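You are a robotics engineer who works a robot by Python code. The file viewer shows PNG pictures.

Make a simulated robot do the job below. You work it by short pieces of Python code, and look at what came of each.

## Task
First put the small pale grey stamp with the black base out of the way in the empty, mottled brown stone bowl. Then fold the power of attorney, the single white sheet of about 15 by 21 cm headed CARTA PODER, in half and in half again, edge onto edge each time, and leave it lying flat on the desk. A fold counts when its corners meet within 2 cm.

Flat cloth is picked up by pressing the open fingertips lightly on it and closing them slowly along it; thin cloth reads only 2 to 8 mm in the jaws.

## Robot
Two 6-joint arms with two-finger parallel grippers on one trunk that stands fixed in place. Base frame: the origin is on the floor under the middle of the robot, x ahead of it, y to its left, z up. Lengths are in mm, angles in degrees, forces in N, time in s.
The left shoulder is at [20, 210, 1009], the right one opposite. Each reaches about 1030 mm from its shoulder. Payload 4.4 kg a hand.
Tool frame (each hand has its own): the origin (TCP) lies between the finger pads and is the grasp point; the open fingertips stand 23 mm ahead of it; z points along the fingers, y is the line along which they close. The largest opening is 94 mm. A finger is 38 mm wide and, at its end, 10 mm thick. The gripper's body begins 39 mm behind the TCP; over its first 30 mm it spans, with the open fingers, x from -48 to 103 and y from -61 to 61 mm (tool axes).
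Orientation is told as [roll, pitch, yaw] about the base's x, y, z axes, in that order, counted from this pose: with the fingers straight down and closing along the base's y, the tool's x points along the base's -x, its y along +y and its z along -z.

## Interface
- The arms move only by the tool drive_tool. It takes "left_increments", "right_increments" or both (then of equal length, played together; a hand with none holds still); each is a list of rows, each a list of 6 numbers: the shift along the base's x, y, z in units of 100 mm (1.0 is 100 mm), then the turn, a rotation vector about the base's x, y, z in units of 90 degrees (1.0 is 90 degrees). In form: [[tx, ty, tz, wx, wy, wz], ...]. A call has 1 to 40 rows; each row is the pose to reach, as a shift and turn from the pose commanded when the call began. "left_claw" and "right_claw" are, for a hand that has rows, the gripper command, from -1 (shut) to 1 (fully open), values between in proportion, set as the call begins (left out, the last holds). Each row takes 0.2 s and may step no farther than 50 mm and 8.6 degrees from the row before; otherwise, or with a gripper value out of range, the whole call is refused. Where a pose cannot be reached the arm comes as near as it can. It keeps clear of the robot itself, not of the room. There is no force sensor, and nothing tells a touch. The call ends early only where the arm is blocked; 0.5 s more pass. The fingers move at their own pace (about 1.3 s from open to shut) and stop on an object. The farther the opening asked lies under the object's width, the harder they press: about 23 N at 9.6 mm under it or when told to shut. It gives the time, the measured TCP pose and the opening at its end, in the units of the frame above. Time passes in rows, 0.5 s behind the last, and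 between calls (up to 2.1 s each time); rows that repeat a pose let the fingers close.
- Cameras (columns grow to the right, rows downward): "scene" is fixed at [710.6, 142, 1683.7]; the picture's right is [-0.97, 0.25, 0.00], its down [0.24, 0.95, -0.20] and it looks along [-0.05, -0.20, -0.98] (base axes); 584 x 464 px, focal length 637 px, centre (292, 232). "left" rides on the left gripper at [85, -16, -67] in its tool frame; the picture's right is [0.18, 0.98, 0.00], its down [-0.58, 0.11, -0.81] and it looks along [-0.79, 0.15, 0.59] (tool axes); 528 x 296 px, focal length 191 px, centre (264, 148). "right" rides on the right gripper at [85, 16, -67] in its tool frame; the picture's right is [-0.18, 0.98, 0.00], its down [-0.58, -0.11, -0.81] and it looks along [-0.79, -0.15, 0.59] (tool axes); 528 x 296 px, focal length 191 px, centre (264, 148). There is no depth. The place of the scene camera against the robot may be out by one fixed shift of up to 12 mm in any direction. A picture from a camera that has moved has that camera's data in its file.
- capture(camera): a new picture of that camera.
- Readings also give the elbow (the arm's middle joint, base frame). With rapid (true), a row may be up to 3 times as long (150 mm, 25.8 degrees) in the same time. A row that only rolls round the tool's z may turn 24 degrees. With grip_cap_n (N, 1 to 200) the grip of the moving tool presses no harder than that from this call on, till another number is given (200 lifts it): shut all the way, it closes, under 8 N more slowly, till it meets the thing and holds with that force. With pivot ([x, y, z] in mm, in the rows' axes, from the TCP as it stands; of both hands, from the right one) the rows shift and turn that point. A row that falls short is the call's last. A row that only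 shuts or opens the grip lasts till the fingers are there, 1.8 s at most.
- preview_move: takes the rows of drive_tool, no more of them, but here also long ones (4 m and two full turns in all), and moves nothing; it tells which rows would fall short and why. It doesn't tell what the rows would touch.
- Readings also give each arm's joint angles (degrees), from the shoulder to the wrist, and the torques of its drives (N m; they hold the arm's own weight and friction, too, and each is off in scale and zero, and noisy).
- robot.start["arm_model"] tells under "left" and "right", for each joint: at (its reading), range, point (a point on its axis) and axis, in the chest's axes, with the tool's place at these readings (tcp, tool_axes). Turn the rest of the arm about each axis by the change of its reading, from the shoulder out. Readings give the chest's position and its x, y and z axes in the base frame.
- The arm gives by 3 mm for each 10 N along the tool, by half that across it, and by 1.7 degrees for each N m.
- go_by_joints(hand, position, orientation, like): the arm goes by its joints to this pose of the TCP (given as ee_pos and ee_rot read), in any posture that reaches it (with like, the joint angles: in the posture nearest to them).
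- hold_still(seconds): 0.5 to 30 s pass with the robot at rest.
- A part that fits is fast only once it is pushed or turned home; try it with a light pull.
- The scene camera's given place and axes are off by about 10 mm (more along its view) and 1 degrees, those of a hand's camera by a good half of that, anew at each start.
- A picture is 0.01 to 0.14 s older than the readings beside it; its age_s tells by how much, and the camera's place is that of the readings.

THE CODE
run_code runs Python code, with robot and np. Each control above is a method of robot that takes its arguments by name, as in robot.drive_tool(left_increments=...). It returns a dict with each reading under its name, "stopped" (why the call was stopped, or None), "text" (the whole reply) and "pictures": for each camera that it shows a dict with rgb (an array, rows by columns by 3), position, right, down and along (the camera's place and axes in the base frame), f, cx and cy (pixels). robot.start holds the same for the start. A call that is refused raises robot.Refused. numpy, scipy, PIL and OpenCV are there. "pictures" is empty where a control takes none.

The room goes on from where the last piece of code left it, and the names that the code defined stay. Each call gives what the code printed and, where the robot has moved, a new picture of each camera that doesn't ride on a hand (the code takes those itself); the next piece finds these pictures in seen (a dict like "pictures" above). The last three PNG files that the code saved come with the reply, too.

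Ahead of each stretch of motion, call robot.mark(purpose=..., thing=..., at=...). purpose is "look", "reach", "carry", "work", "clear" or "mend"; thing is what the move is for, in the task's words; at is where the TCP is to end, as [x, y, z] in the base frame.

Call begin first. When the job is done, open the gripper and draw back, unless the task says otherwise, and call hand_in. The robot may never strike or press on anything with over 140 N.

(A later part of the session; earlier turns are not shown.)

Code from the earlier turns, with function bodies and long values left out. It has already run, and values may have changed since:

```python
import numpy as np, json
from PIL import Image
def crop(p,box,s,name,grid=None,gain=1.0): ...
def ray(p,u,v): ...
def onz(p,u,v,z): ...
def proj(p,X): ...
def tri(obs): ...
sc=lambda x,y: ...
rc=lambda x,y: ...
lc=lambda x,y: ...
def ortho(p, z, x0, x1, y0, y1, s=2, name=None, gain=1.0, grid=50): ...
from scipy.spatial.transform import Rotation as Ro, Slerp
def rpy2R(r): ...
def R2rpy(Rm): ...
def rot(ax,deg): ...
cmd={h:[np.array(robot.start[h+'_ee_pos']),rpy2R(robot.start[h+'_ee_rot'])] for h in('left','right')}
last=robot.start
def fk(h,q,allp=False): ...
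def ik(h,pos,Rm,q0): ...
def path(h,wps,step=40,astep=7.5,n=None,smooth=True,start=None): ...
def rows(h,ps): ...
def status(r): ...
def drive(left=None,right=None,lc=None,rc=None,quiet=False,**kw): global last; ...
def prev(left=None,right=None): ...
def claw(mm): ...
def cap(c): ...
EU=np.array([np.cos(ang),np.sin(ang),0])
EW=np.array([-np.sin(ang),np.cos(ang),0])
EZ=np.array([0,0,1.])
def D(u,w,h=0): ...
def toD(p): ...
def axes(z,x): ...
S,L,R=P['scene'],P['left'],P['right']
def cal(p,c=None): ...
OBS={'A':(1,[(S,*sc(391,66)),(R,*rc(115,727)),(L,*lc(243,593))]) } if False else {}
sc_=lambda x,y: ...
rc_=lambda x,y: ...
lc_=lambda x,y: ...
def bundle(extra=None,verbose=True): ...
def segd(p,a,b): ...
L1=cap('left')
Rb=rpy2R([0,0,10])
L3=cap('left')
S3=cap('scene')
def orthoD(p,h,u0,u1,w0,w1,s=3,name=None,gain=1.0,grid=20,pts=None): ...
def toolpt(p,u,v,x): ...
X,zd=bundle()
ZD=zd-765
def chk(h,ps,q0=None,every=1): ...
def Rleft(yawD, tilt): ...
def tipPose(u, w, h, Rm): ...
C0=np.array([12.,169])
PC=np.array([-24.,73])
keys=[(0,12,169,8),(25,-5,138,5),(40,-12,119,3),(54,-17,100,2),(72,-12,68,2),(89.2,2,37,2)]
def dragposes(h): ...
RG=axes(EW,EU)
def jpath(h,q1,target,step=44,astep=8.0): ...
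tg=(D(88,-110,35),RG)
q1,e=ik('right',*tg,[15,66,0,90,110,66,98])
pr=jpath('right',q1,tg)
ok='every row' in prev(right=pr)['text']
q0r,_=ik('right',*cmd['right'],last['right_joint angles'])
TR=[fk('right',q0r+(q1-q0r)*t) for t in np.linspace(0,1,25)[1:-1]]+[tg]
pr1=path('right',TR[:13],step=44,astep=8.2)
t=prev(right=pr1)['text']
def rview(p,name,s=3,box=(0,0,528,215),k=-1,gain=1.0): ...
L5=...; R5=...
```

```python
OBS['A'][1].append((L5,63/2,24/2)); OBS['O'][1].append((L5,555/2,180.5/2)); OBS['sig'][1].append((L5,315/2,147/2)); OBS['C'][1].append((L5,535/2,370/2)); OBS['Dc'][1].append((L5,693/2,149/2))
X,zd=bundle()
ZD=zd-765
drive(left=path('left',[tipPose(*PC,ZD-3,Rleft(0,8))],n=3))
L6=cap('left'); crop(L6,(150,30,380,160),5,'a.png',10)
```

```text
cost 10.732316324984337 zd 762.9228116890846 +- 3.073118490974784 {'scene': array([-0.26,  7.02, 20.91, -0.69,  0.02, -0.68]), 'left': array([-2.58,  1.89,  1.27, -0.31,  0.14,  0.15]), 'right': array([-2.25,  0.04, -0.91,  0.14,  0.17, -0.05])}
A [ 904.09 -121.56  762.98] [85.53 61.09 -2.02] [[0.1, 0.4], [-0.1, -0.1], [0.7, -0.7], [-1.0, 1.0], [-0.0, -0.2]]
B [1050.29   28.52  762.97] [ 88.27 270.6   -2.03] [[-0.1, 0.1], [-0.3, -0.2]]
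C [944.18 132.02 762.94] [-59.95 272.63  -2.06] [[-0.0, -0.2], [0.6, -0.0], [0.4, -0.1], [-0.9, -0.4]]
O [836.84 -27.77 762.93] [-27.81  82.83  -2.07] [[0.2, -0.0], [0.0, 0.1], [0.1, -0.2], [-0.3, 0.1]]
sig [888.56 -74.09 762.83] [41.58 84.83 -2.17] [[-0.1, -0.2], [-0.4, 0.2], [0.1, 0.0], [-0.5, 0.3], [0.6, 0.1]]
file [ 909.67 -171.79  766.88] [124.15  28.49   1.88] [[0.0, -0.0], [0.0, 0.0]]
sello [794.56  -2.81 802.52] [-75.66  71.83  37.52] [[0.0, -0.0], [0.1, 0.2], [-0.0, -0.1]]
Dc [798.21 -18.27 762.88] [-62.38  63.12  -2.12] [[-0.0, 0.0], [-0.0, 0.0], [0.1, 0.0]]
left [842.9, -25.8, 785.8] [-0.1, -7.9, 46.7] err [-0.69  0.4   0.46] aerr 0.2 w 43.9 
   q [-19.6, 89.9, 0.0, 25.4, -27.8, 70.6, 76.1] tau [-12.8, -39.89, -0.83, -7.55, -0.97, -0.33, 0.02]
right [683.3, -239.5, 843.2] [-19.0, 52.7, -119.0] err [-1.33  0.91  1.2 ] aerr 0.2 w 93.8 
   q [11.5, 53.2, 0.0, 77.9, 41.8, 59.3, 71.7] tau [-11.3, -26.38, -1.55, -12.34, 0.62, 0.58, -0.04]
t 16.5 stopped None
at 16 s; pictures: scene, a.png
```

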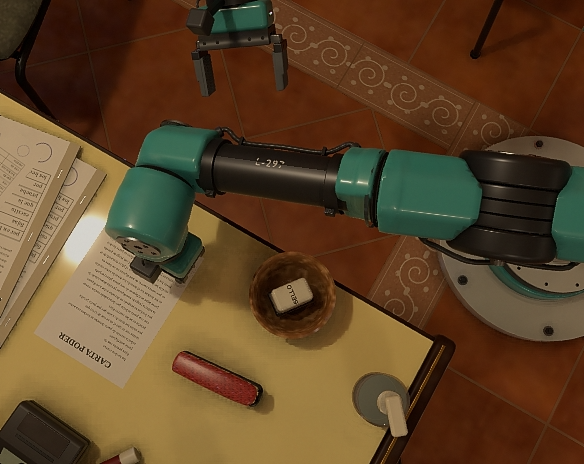

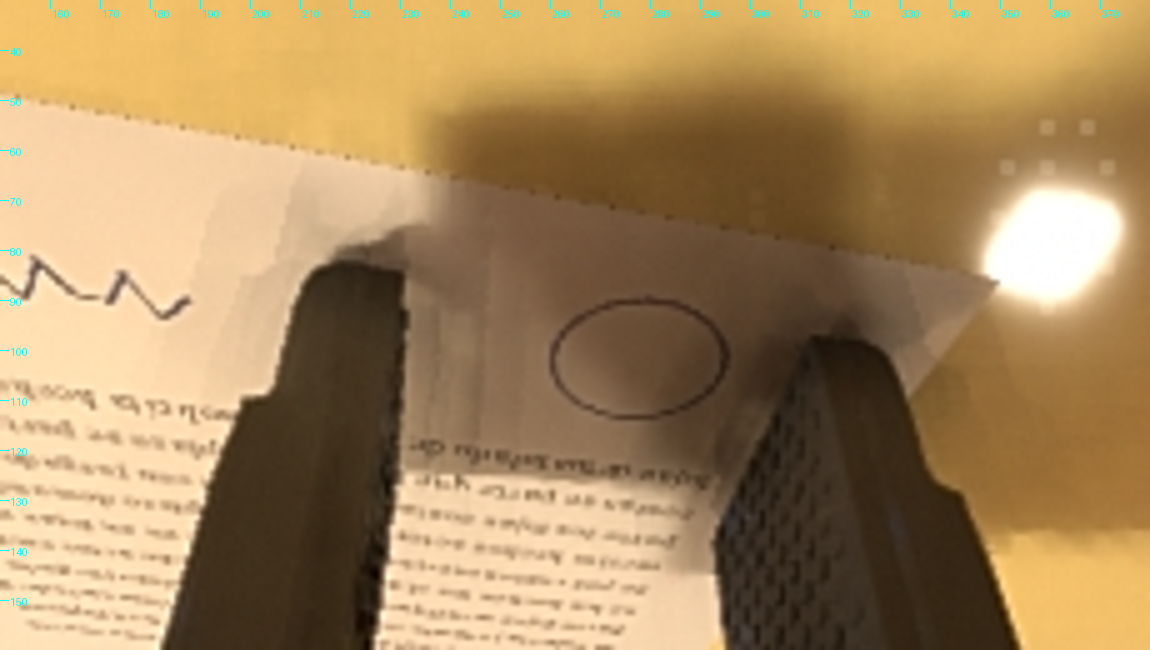

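```python
drive(left=path('left',[tipPose(*PC,ZD-8,Rleft(0,8))],n=2))
L7=cap('left'); crop(L7,(150,30,380,160),5,'a.png',10)
```

```text
left [842.6, -25.9, 785.8] [-0.1, -8.0, 46.7] err [-0.99  0.3   5.46] aerr 0.2 w 43.8 
   q [-19.7, 89.5, 0.0, 26.2, -27.9, 70.1, 76.4] tau [-12.36, -30.88, -0.93, -4.32, 0.2, 0.03, 0.03]
right [683.3, -239.4, 843.3] [-19.0, 52.7, -119.0] err [-1.33  1.01  1.3 ] aerr 0.2 w 93.8 
   q [11.5, 53.2, 0.0, 77.9, 41.8, 59.3, 71.6] tau [-11.77, -26.61, -0.91, -12.19, 0.6, 0.79, -0.02]
t 17.1 stopped None
at 17 s; pictures: scene, a.png
```

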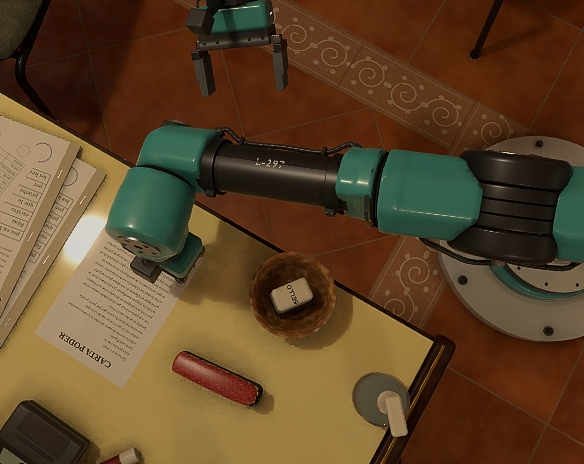

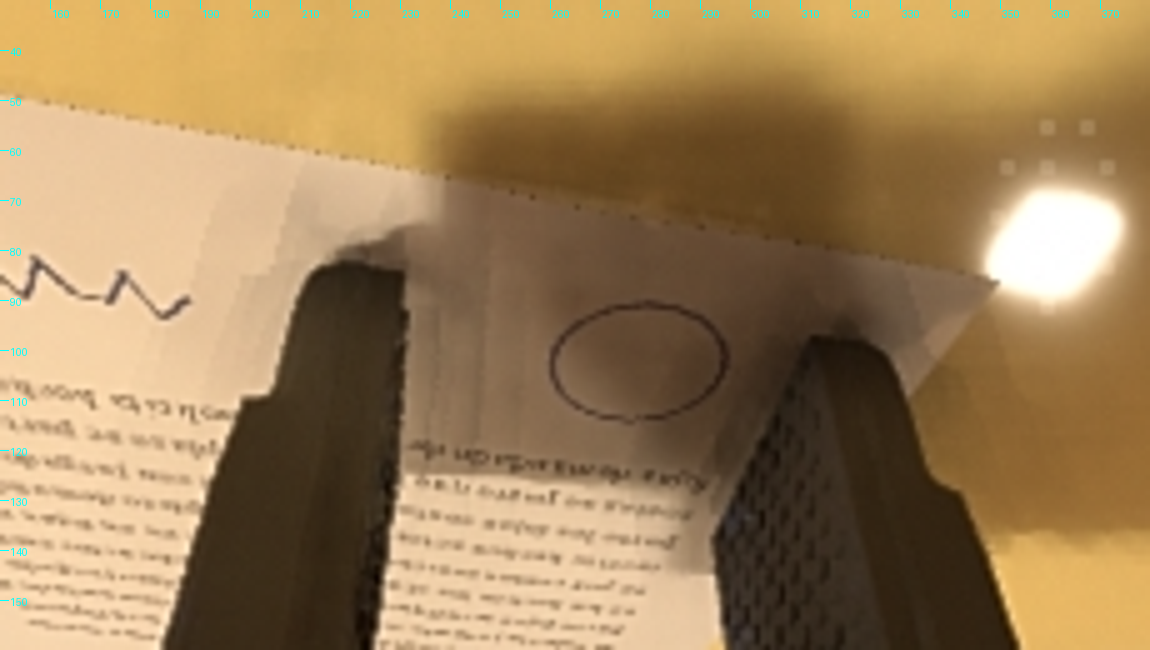

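```python
ZT=-4.6
dp=dragposes(ZT-3.5)
robot.mark(purpose='work',thing='the power of attorney: slide it round to overhang the desk edge',at=list(map(float,dp[-1][0])))
pr2=path('right',TR[13:],step=44,astep=8.2)
t=prev(right=pr2)['text']; print(len(pr2),t)
if 'every row' in t:
    drive(left=path('left',dp[1:3],n=len(pr2)),right=pr2)
    L8=cap('left'); R8=cap('right'); S8=cap('scene'); crop(L8,(0,0,528,296),2,'a.png',20); rview(R8,'b.png',2)
    orthoD(cal(S8),ZD,-280,160,-80,300,2,'c.png',1.5)
```

```text
15 every row is in reach
left [790.1, 14.3, 784.7] [-0.1, -3.0, 6.7] err [-1.31 -0.19  3.84] aerr 0.2 w 43.7 
   q [-17.1, 73.6, 0.0, 60.2, -25.9, 52.4, 40.5] tau [-10.95, -35.93, -0.73, -6.0, -0.61, -0.07, -0.08]
right [788.5, -250.6, 800.5] [-90.0, 0.0, 136.3] err [ 0.39 -3.23  0.5 ] aerr 0.2 w 93.8 
   q [20.3, 66.9, 0.0, 68.5, 97.7, 62.2, 121.9] tau [-12.45, -28.37, -1.35, -11.99, 1.26, 1.22, 0.05]
t 20.5 stopped None
at 20 s; pictures: scene, a.png, b.png, c.png
```

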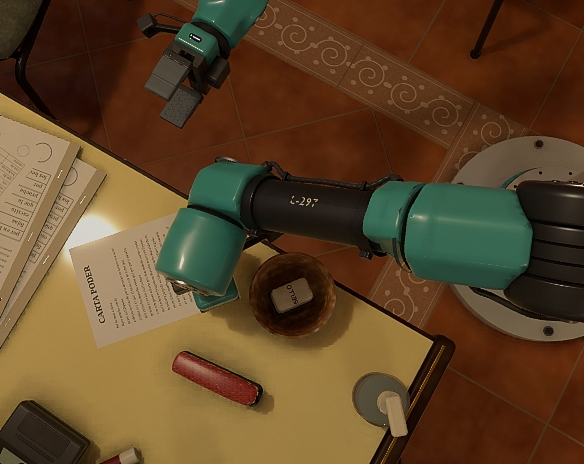

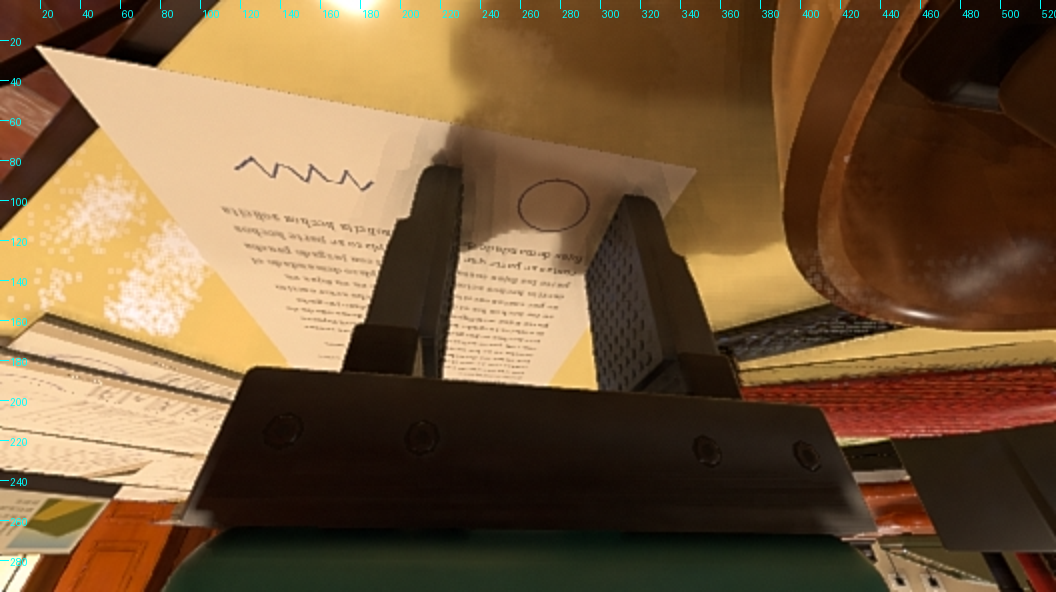

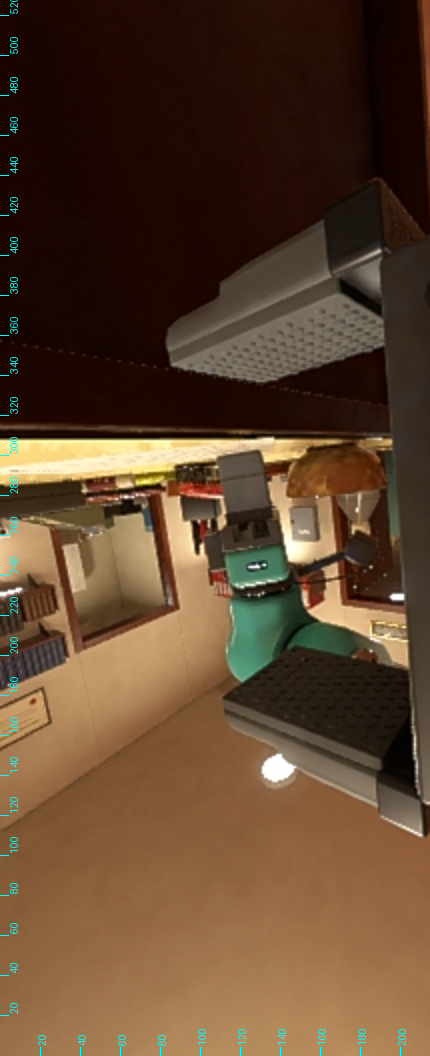

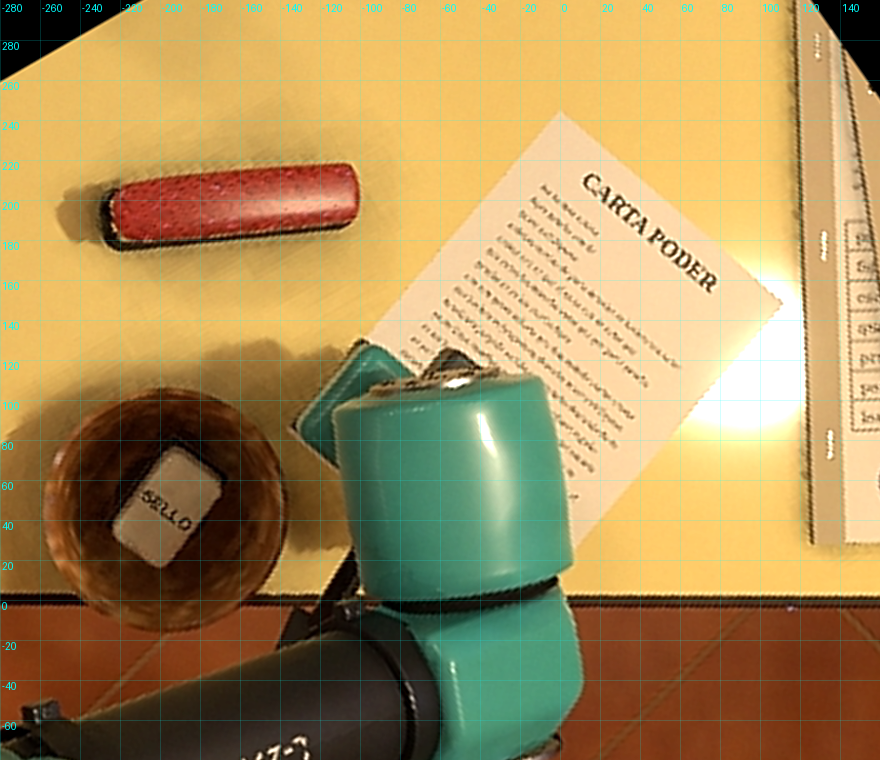

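```python
drive(left=path('left',dp[3:],step=14,astep=6.5))
L9=cap('left'); R9=cap('right'); S9=cap('scene'); crop(L9,(0,0,528,296),2,'a.png',20); rview(R9,'b.png',6,(220,0,380,200),k=1,gain=1.3)
orthoD(cal(S9),ZD,-280,160,-140,240,2,'c.png',1.5)
```

```text
left [794.2, -2.1, 784.0] [0.0, -1.6, -42.6] err [0.05 0.21 3.45] aerr 0.4 w 43.7 
   q [-17.8, 75.9, 0.0, 54.8, -22.4, 56.2, -11.4] tau [-12.42, -33.28, -1.02, -5.83, 0.01, -0.85, -0.02]
right [788.4, -250.4, 800.6] [-90.0, 0.0, 136.4] err [ 0.29 -3.03  0.6 ] aerr 0.1 w 93.8 
   q [20.3, 66.9, 0.0, 68.5, 97.6, 62.2, 121.8] tau [-12.28, -28.02, -1.67, -11.24, 1.35, 1.17, -0.07]
t 22.9 stopped None
at 23 s; pictures: scene, a.png, b.png, c.png
```

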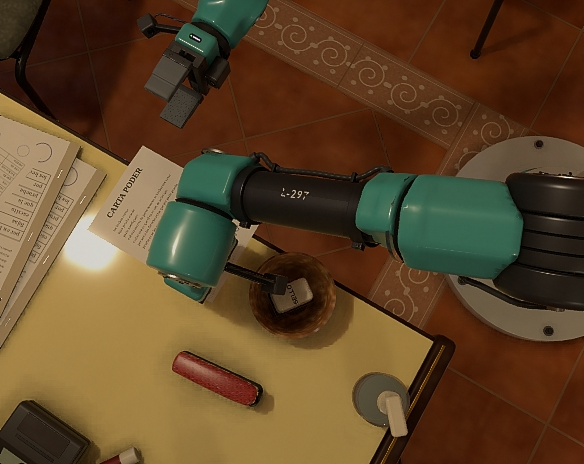

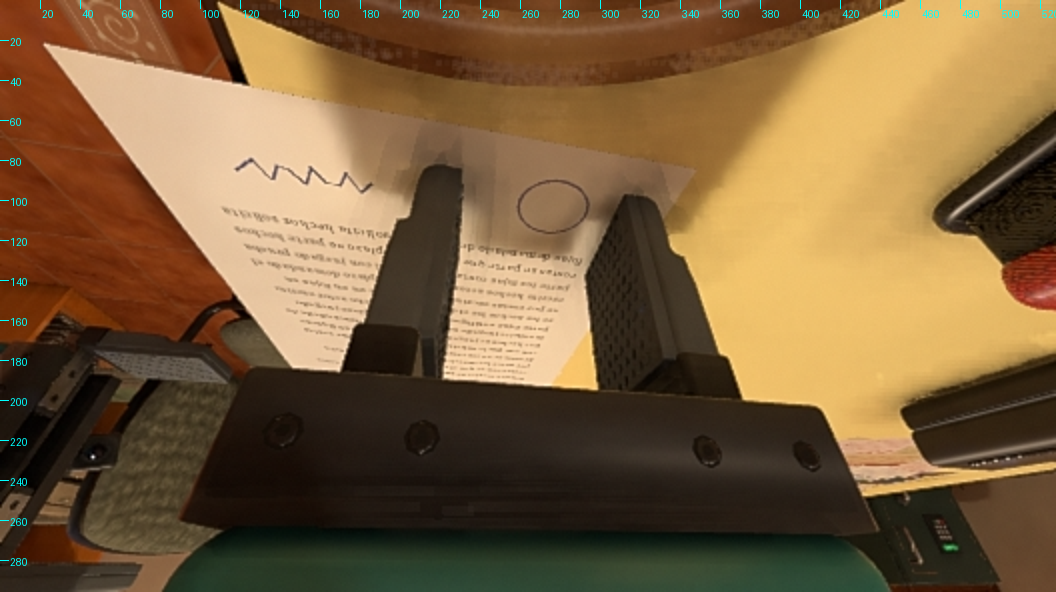

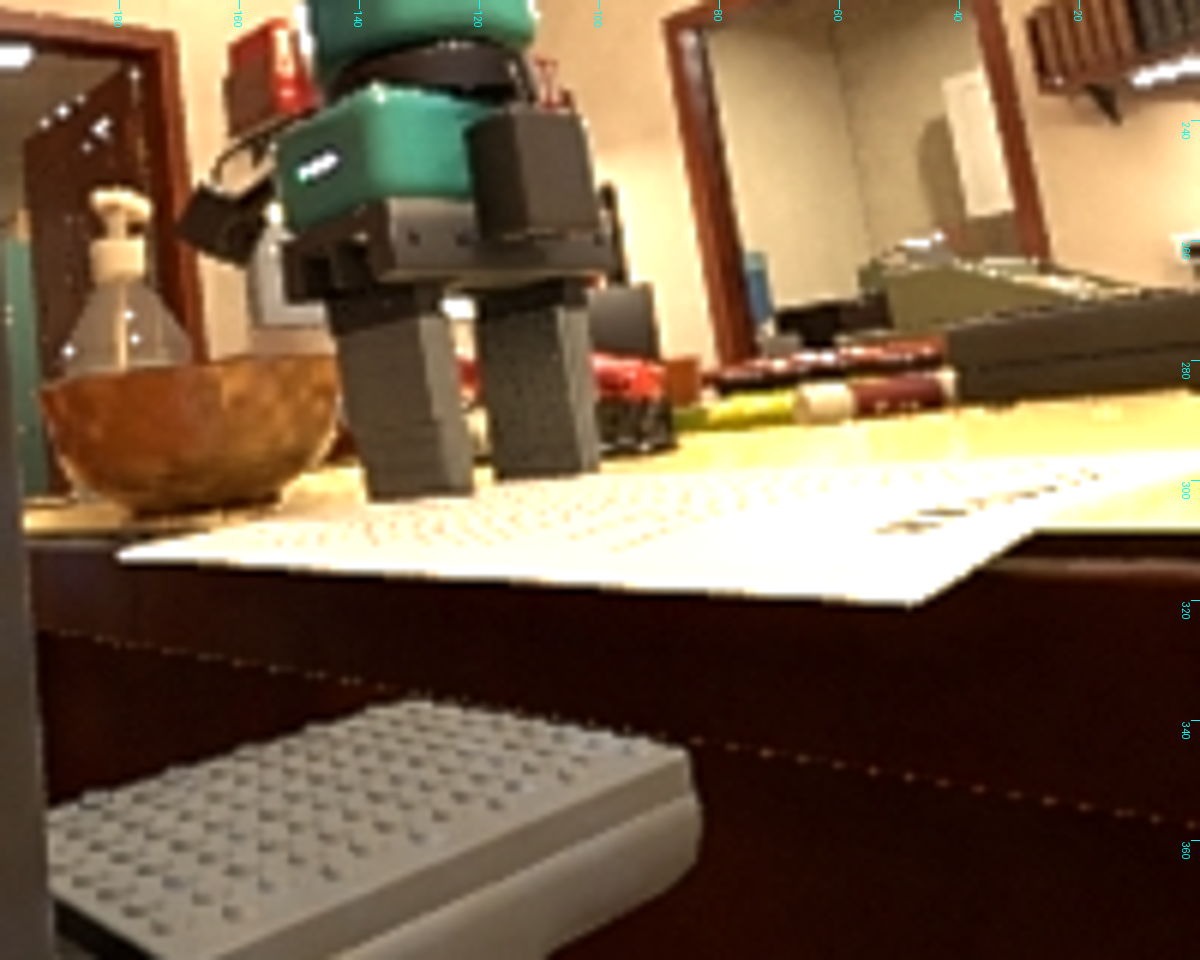

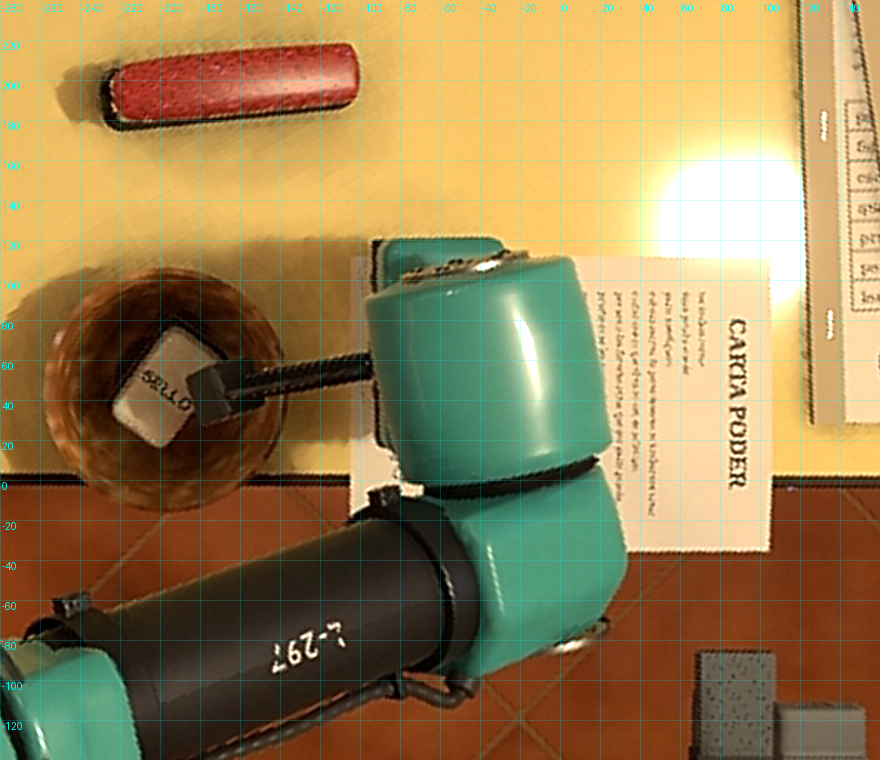

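```python
crop(S9,(80,130,170,250),8,'a.png',10,1.5)
OBS['B9']=(0,[(R9,220+604/6,(1200-915)/6),(S9,142.8,145.3)])
X,zd=bundle(extra=lambda X,zd:[(zd-760.3)/0.5])
ZD=zd-765
def planeD(p,u,v,axis,val):
    o,d=ray(cal(p),u,v); o=toD(o); d=np.array([d@EU,d@EW,d[2]]); return o+d*(val-o[axis])/d[axis]
rr=lambda x,y:(220+y/6,(1200-x)/6)
print('A corner',planeD(R9,*rr(118,555),1,-36))
for a in[(1190,535),(1050,533),(40,535)]: print('yellow edge',planeD(R9,*rr(*a),1,2.5))
for a in[(1190,572),(1000,566)]: print('border',planeD(R9,*rr(*a),1,-3))
for a in[(370,501),(472,495),(598,470)]: print('left tips',planeD(R9,*rr(*a),0,-95 if a[0]<400 else -57))
orthoD(cal(S9),ZD,-140,140,-60,140,4,'b.png',1.5)
```

```text
cost 12.273288405805372 zd 760.2710572386762 +- 0.4896730778046758 {'scene': array([ 0.06,  7.3 , 21.65, -0.75,  0.07, -0.56]), 'left': array([-1.68, -0.36,  2.45, -0.3 ,  0.09,  0.17]), 'right': array([-3.37, -3.18, -2.31,  0.1 ,  0.07,  0.07])}
A [ 903.42 -121.26  760.34] [84.83 60.85 -4.66] [[0.0, 0.4], [0.1, -0.0], [0.8, -0.7], [-1.0, 0.9], [0.0, -0.2]]
B [1050.17   28.72  760.33] [ 88.04 270.65  -4.67] [[-0.1, 0.1], [-0.3, -0.4]]
C [944.05 132.7  760.31] [-60.51 273.04  -4.69] [[0.0, -0.2], [0.4, -0.1], [0.3, -0.1], [-0.9, -0.3]]
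O [836.2  -27.26 760.25] [-28.63  82.76  -4.75] [[0.2, -0.1], [-0.0, 0.3], [0.2, -0.2], [-0.2, 0.1]]
sig [887.97 -73.7  760.17] [40.89 84.71 -4.83] [[-0.2, -0.2], [-0.3, 0.3], [0.2, 0.1], [-0.8, 0.1], [0.6, 0.1]]
file [ 908.8  -171.54  764.28] [123.35  28.08  -0.72] [[-0.0, 0.0], [-0.0, -0.0]]
sello [793.85  -1.98 800.58] [-76.76  71.94  35.58] [[0.0, 0.0], [0.1, 0.5], [-0.2, -0.2]]
Dc [797.55 -17.71 760.19] [-63.24  63.08  -4.81] [[0.0, -0.0], [-0.1, -0.1], [0.1, 0.1]]
B9 [ 850.1  -204.93  759.2 ] [103.75 -36.55  -5.8 ] [[-0.1, -0.2], [0.1, 0.0]]
A corner [-110.4   -36.     -3.65]
yellow edge [120.59   2.5   -3.1 ]
yellow edge [104.04   2.5   -2.87]
yellow edge [-254.88    2.5    -4.16]
border [121.49  -3.    -6.9 ]
border [98.98 -3.   -6.69]
left tips [-95.    39.82   1.02]
left tips [-57.    45.4    1.19]
left tips [-57.    98.48   2.28]
at 23 s; pictures: a.png, b.png
```

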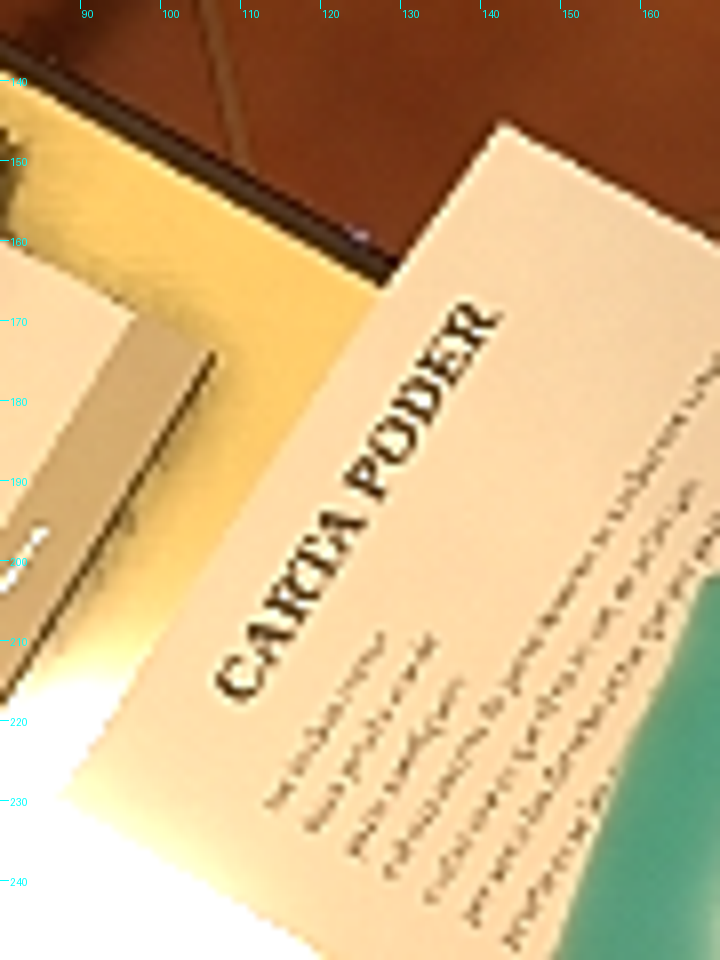

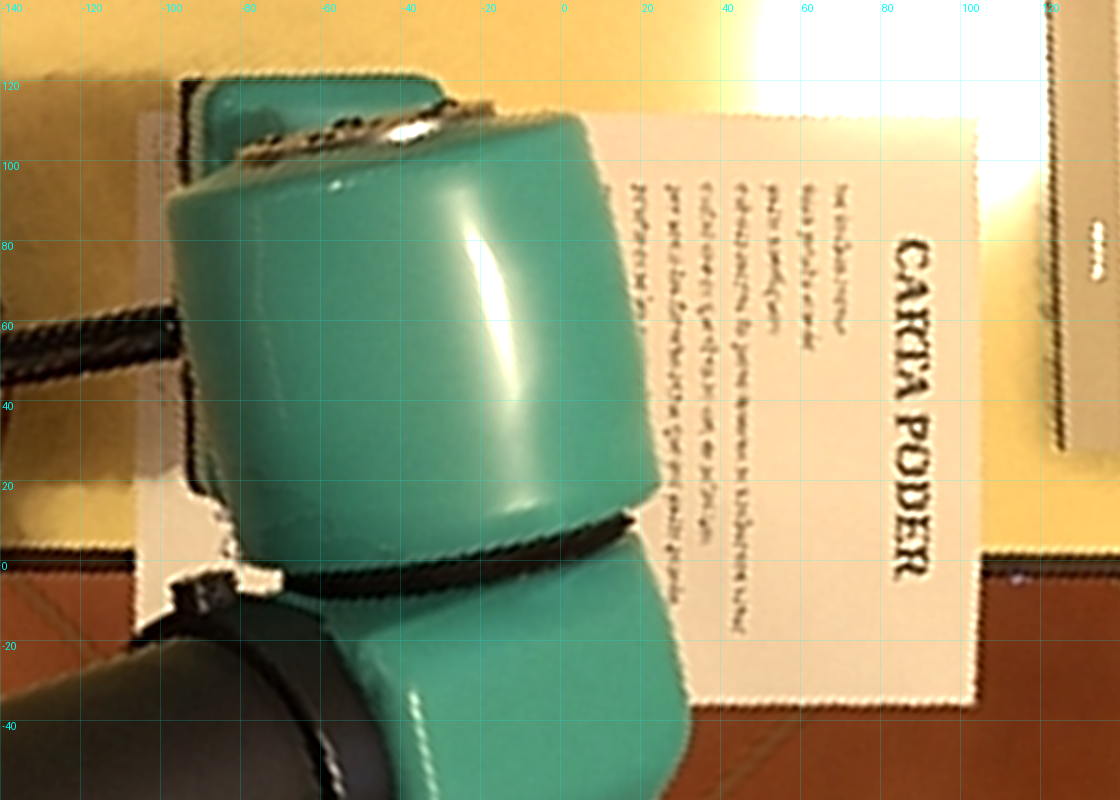

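```python
robot.mark(purpose='reach',thing='the power of attorney: its overhanging corner',at=list(map(float,D(84,-31,-5))))
drive(right=path('right',[(D(85,-76,-1),RG),(D(83.5,-31,-5),RG)],step=20),rc=claw(26))
print(toD(last['right_ee_pos']))
R10=cap('right'); S10=cap('scene'); rview(R10,'a.png',5,(160,0,380,200),k=1,gain=1.3)
orthoD(cal(S10),ZD,-20,200,-120,60,4,'b.png',1.5)
```

```text
left [794.1, -2.1, 784.1] [0.0, -1.7, -42.6] err [-0.05  0.21  3.55] aerr 0.3 w 43.7 
   q [-17.8, 75.8, 0.0, 55.0, -22.4, 56.0, -11.4] tau [-12.12, -34.12, -1.32, -5.71, -0.17, -0.6, -0.07]
right [840.1, -186.2, 759.0] [-90.0, 0.2, 136.6] err [ 0.87  0.76 -1.  ] aerr 0.2 w 26.0 
   q [15.7, 76.5, 0.0, 55.1, 98.9, 58.4, 125.5] tau [-12.64, -29.33, -1.78, -12.72, 1.58, 1.14, -0.11]
t 24.7 stopped None
[ 83.61 -29.85  -6.  ]
at 25 s; pictures: scene, a.png, b.png
```

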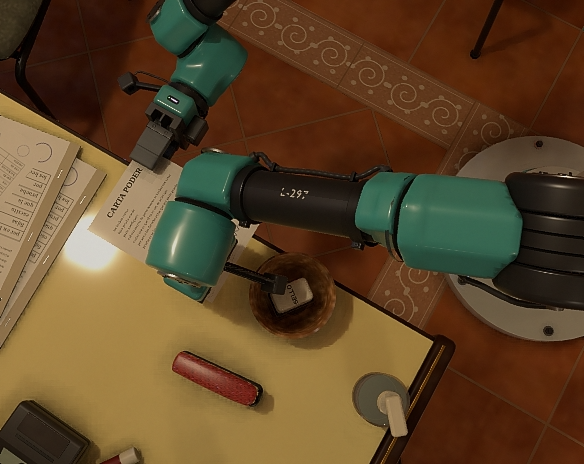

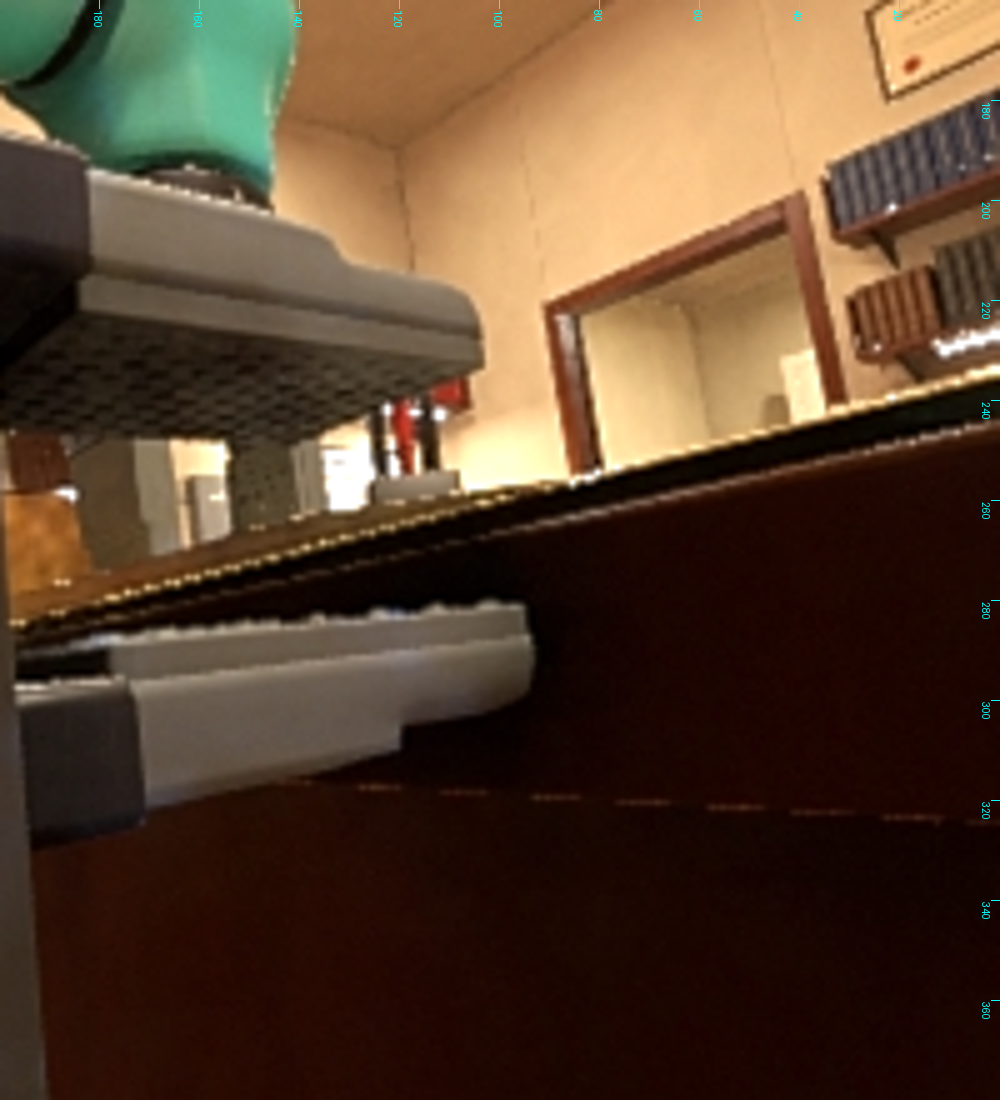

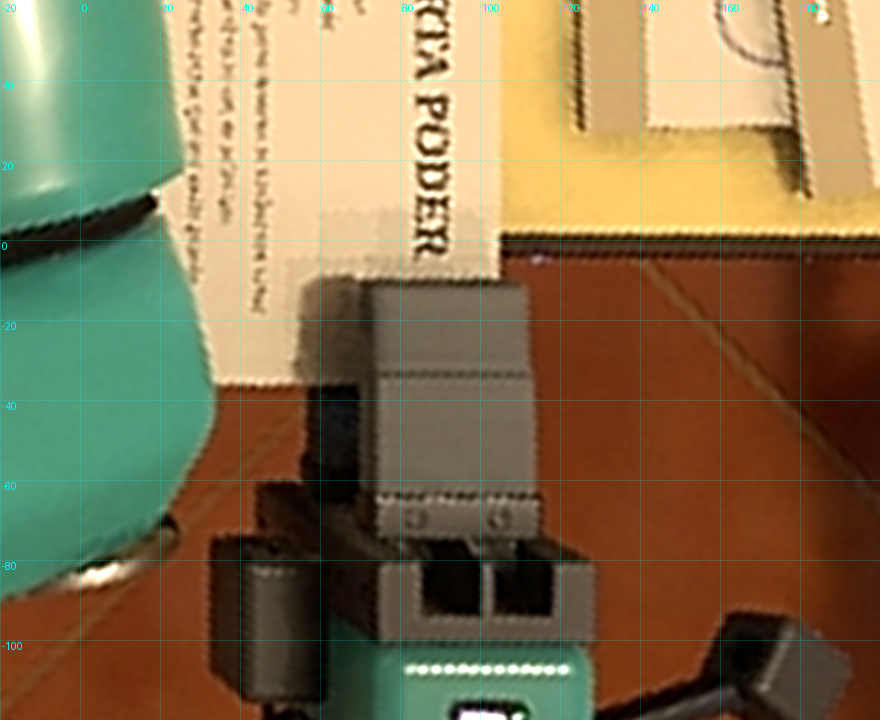

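```python
def FP(u,w,h,th,pitch=0,yaw=0):
    # right TCP at desk coords, h above the sheet's plane
    return (D(u,w,h+ZT), rot(EZ,yaw)@rot(EU,-pitch)@rot(EW,-th)@RG)
def frontPose(u,w,h,Rm): return (D(u,w,h+ZT)-23*Rm[:,2]+19*Rm[:,0],Rm)
drive(right=[(D(83.5,-31,-4.2),RG)],quiet=True,rc=claw(22)) if False else None
drive(right=[tuple(cmd['right'])],rc=-1,quiet=True); print('grip',last['right_grip_width'])
RH=Rleft(-90,-4)
robot.mark(purpose='work',thing='the power of attorney: first fold',at=list(map(float,FP(-93,-9,14,180)[0])))
pl=path('left',[(cmd['left'][0]+np.array([0,0,12.]),cmd['left'][1]),frontPose(-88,98,10,Rleft(-90,-1)),frontPose(-111,112,5,RH)],n=9)
pr=path('right',[FP(82.5,-31,12,11),FP(79,-30,27,25),FP(67,-9,29,27)],n=9)
drive(left=pl,right=pr,lc=claw(14))
L11=cap('left'); R11=cap('right'); S11=cap('scene'); crop(L11,(0,0,528,296),2,'a.png',20); rview(R11,'b.png',2,(0,0,528,215),k=1,gain=1.2)
orthoD(cal(S11),ZD,-220,160,-100,200,3,'c.png',1.5)
```

```text
grip 1.6
left [783.2, 63.1, 789.8] [0.0, 3.7, -43.4] err [-0.79  0.51  0.13] aerr 0.3 w 14.1 
   q [-14.3, 72.3, 0.0, 59.8, -24.8, 59.1, -13.6] tau [-13.38, -40.44, -1.16, -7.3, -0.86, -0.11, -0.04]
right [842.1, -160.5, 788.7] [-90.2, 27.1, 136.2] err [-0.3  -0.85 -0.7 ] aerr 0.3 w 1.6 
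   q [13.2, 73.9, 0.0, 58.4, 101.5, 56.8, 97.2] tau [-13.32, -29.09, -1.05, -12.2, 1.4, 1.25, -0.16]
t 27.6 stopped None
at 28 s; pictures: scene, a.png, b.png, c.png
```

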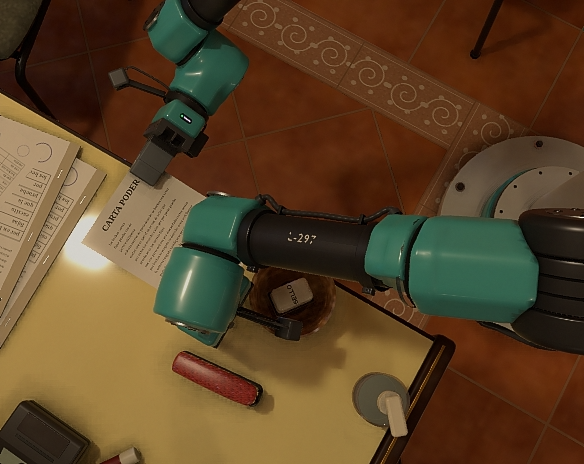

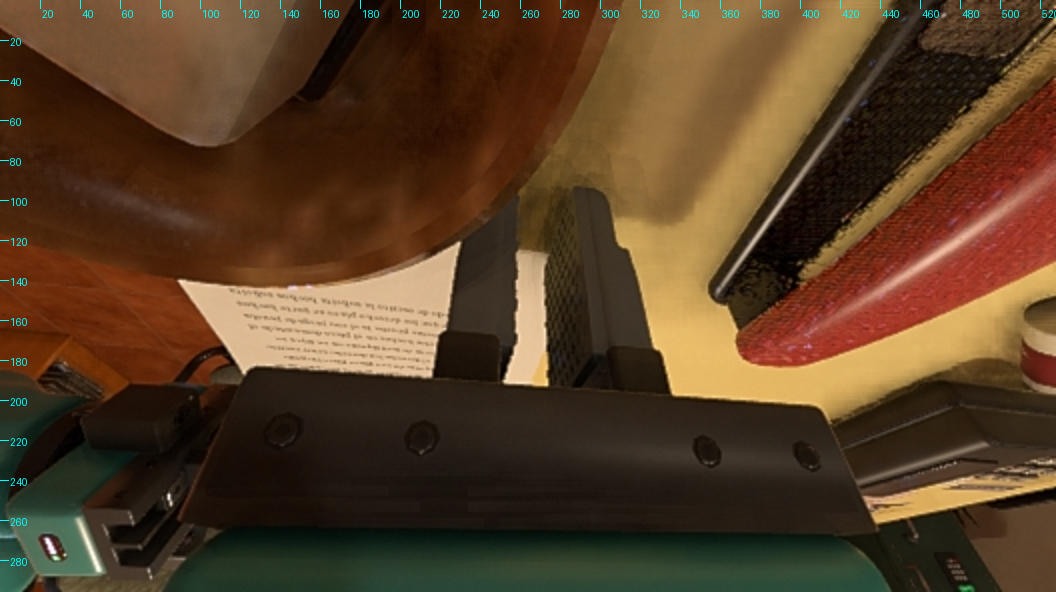

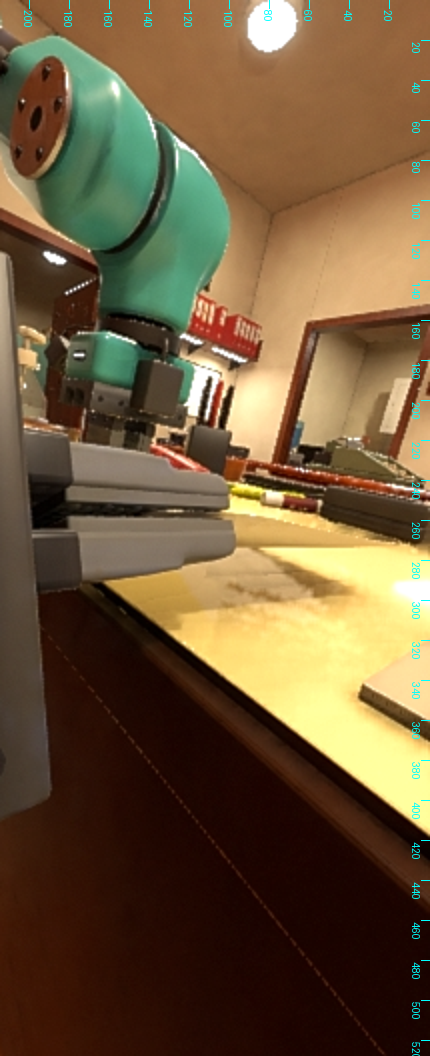

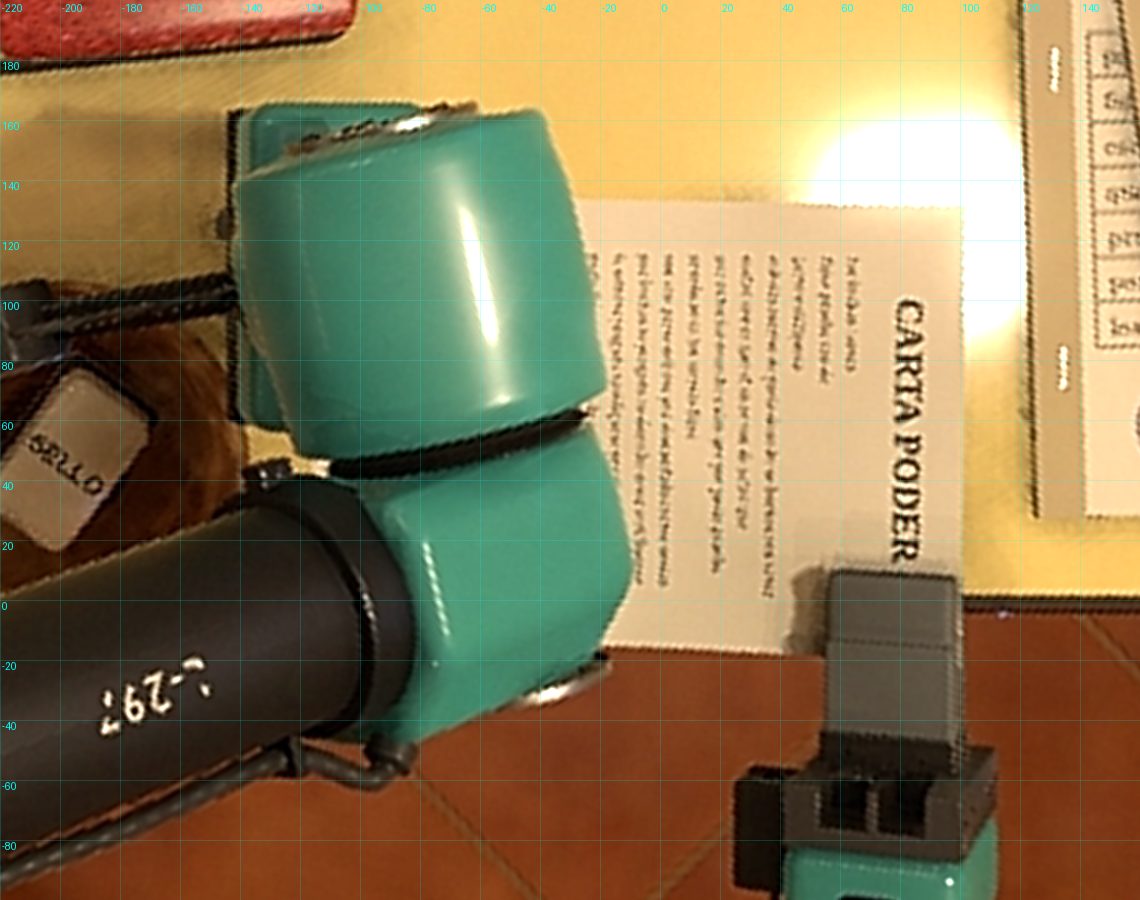

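```python
print('edge',planeD(L11,266,125.7,2,ZD),'near edge',planeD(L11,90,141,2,ZD),planeD(L11,118,187,2,ZD),'far edge',planeD(L11,267,191,2,ZD))
def tipsD(h):
    p=np.array(last[h+'_ee_pos']);Rm=rpy2R(last[h+'_ee_rot'])
    return toD(p+23*Rm[:,2]-19*Rm[:,0])-[0,0,ZT],toD(p+23*Rm[:,2]+19*Rm[:,0])-[0,0,ZT]
print(tipsD('left'),tipsD('right'))
crop(L11,(200,80,330,200),8,'a.png',10,1.4)
```

```text
edge [-112.93  116.23   -4.73] near edge [-73.74 -14.58  -4.73] [  2.42 -22.1   -4.73] far edge [-13.35 136.98  -4.73]
(array([-111.8 ,  111.85,    5.22]), array([-149.72,  111.79,    7.67])) (array([50.54, 13.26, 19.72]), array([84.36, 13.08, 37.03]))
at 28 s; pictures: a.png
```

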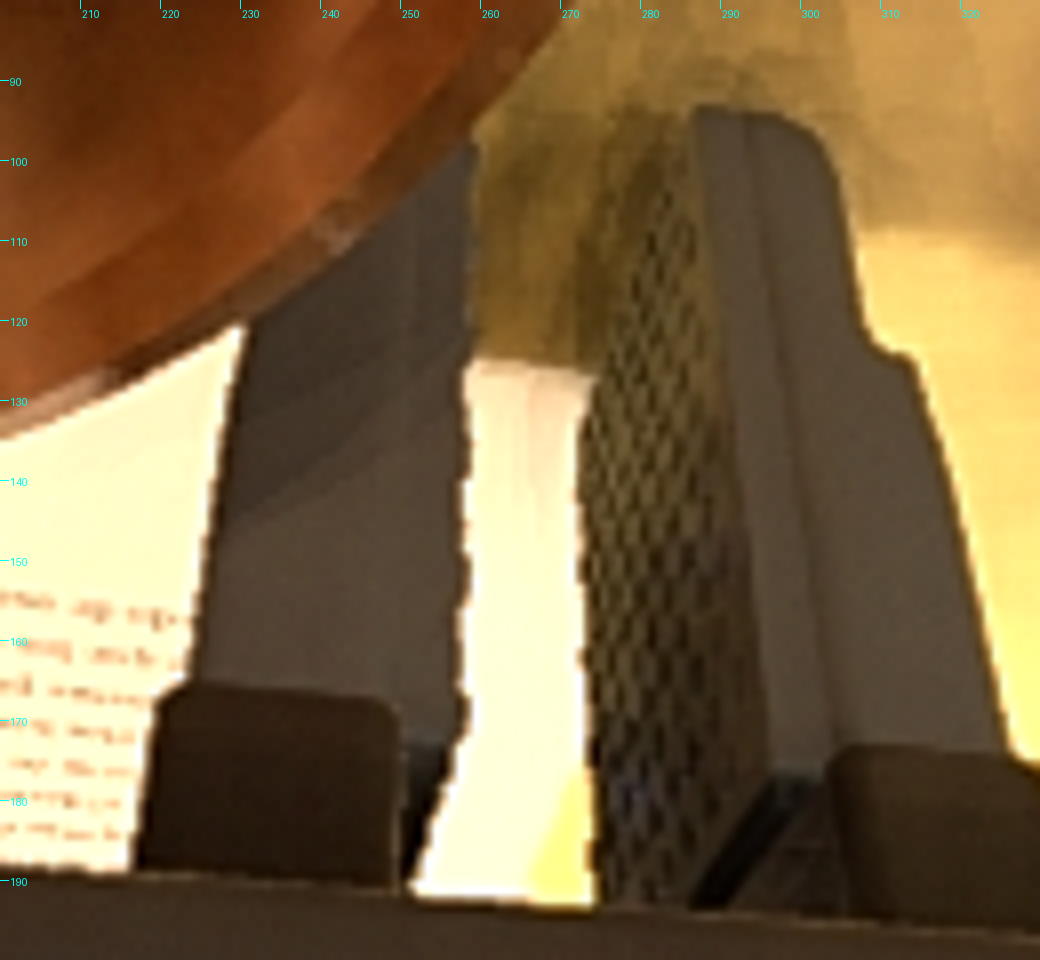

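```python
def montage(items,name,cols=None):
    ims=[]
    for it in items:
        crop(*it[:3],'_t.png',*it[3:]); ims.append(Image.open('_t.png').copy())
    cols=cols or len(ims); w=max(i.width for i in ims); h=max(i.height for i in ims)
    M=Image.new('RGB',(w*cols,h*int(np.ceil(len(ims)/cols))))
    for k,i in enumerate(ims): M.paste(i,((k%cols)*w,(k//cols)*h))
    import os; os.remove('_t.png'); M.save(name)
def mark_tips(p,ztip=23):
    q=cal(p); out=[]
    for sy in(-1,1):
        for sx in(1,-1):
            out.append(proj(q,p['tcp']+p['R']@np.array([19*sx,sy*p['gw']/2,ztip])))
    return np.array(out)
for p in(L,L1,L5,L11): print(p['gw'],mark_tips(p).round(1).tolist())
montage([(L,(150,65,210,155),8,10,1.3),(L,(315,65,375,155),8,10,1.3),(L1,(180,65,240,155),8,10,1.3),(L1,(295,65,355,155),8,10,1.3)],'a.png',4)
montage([(R,(160,75,220,165),8,10,1.6),(R,(325,75,385,165),8,10,1.6),(R5,(160,75,220,165),8,10,1.6),(R5,(325,75,385,165),8,10,1.6)],'b.png',4)
print(mark_tips(R).round(1).tolist())
```

```text
94.1 [[184.7, 76.7], [192.9, 126.4], [352.7, 102.8], [324.4, 141.9]]
62.0 [[215.0, 80.5], [216.2, 128.7], [326.2, 97.7], [303.1, 138.9]]
43.9 [[234.1, 82.7], [230.7, 130.1], [313.3, 95.3], [292.5, 137.5]]
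14.1 [[258.6, 84.4], [249.8, 130.2], [283.8, 88.4], [269.6, 132.5]]
[[188.3, 110.7], [212.8, 147.2], [349.4, 86.6], [340.1, 132.3]]
at 28 s; pictures: a.png, b.png
```

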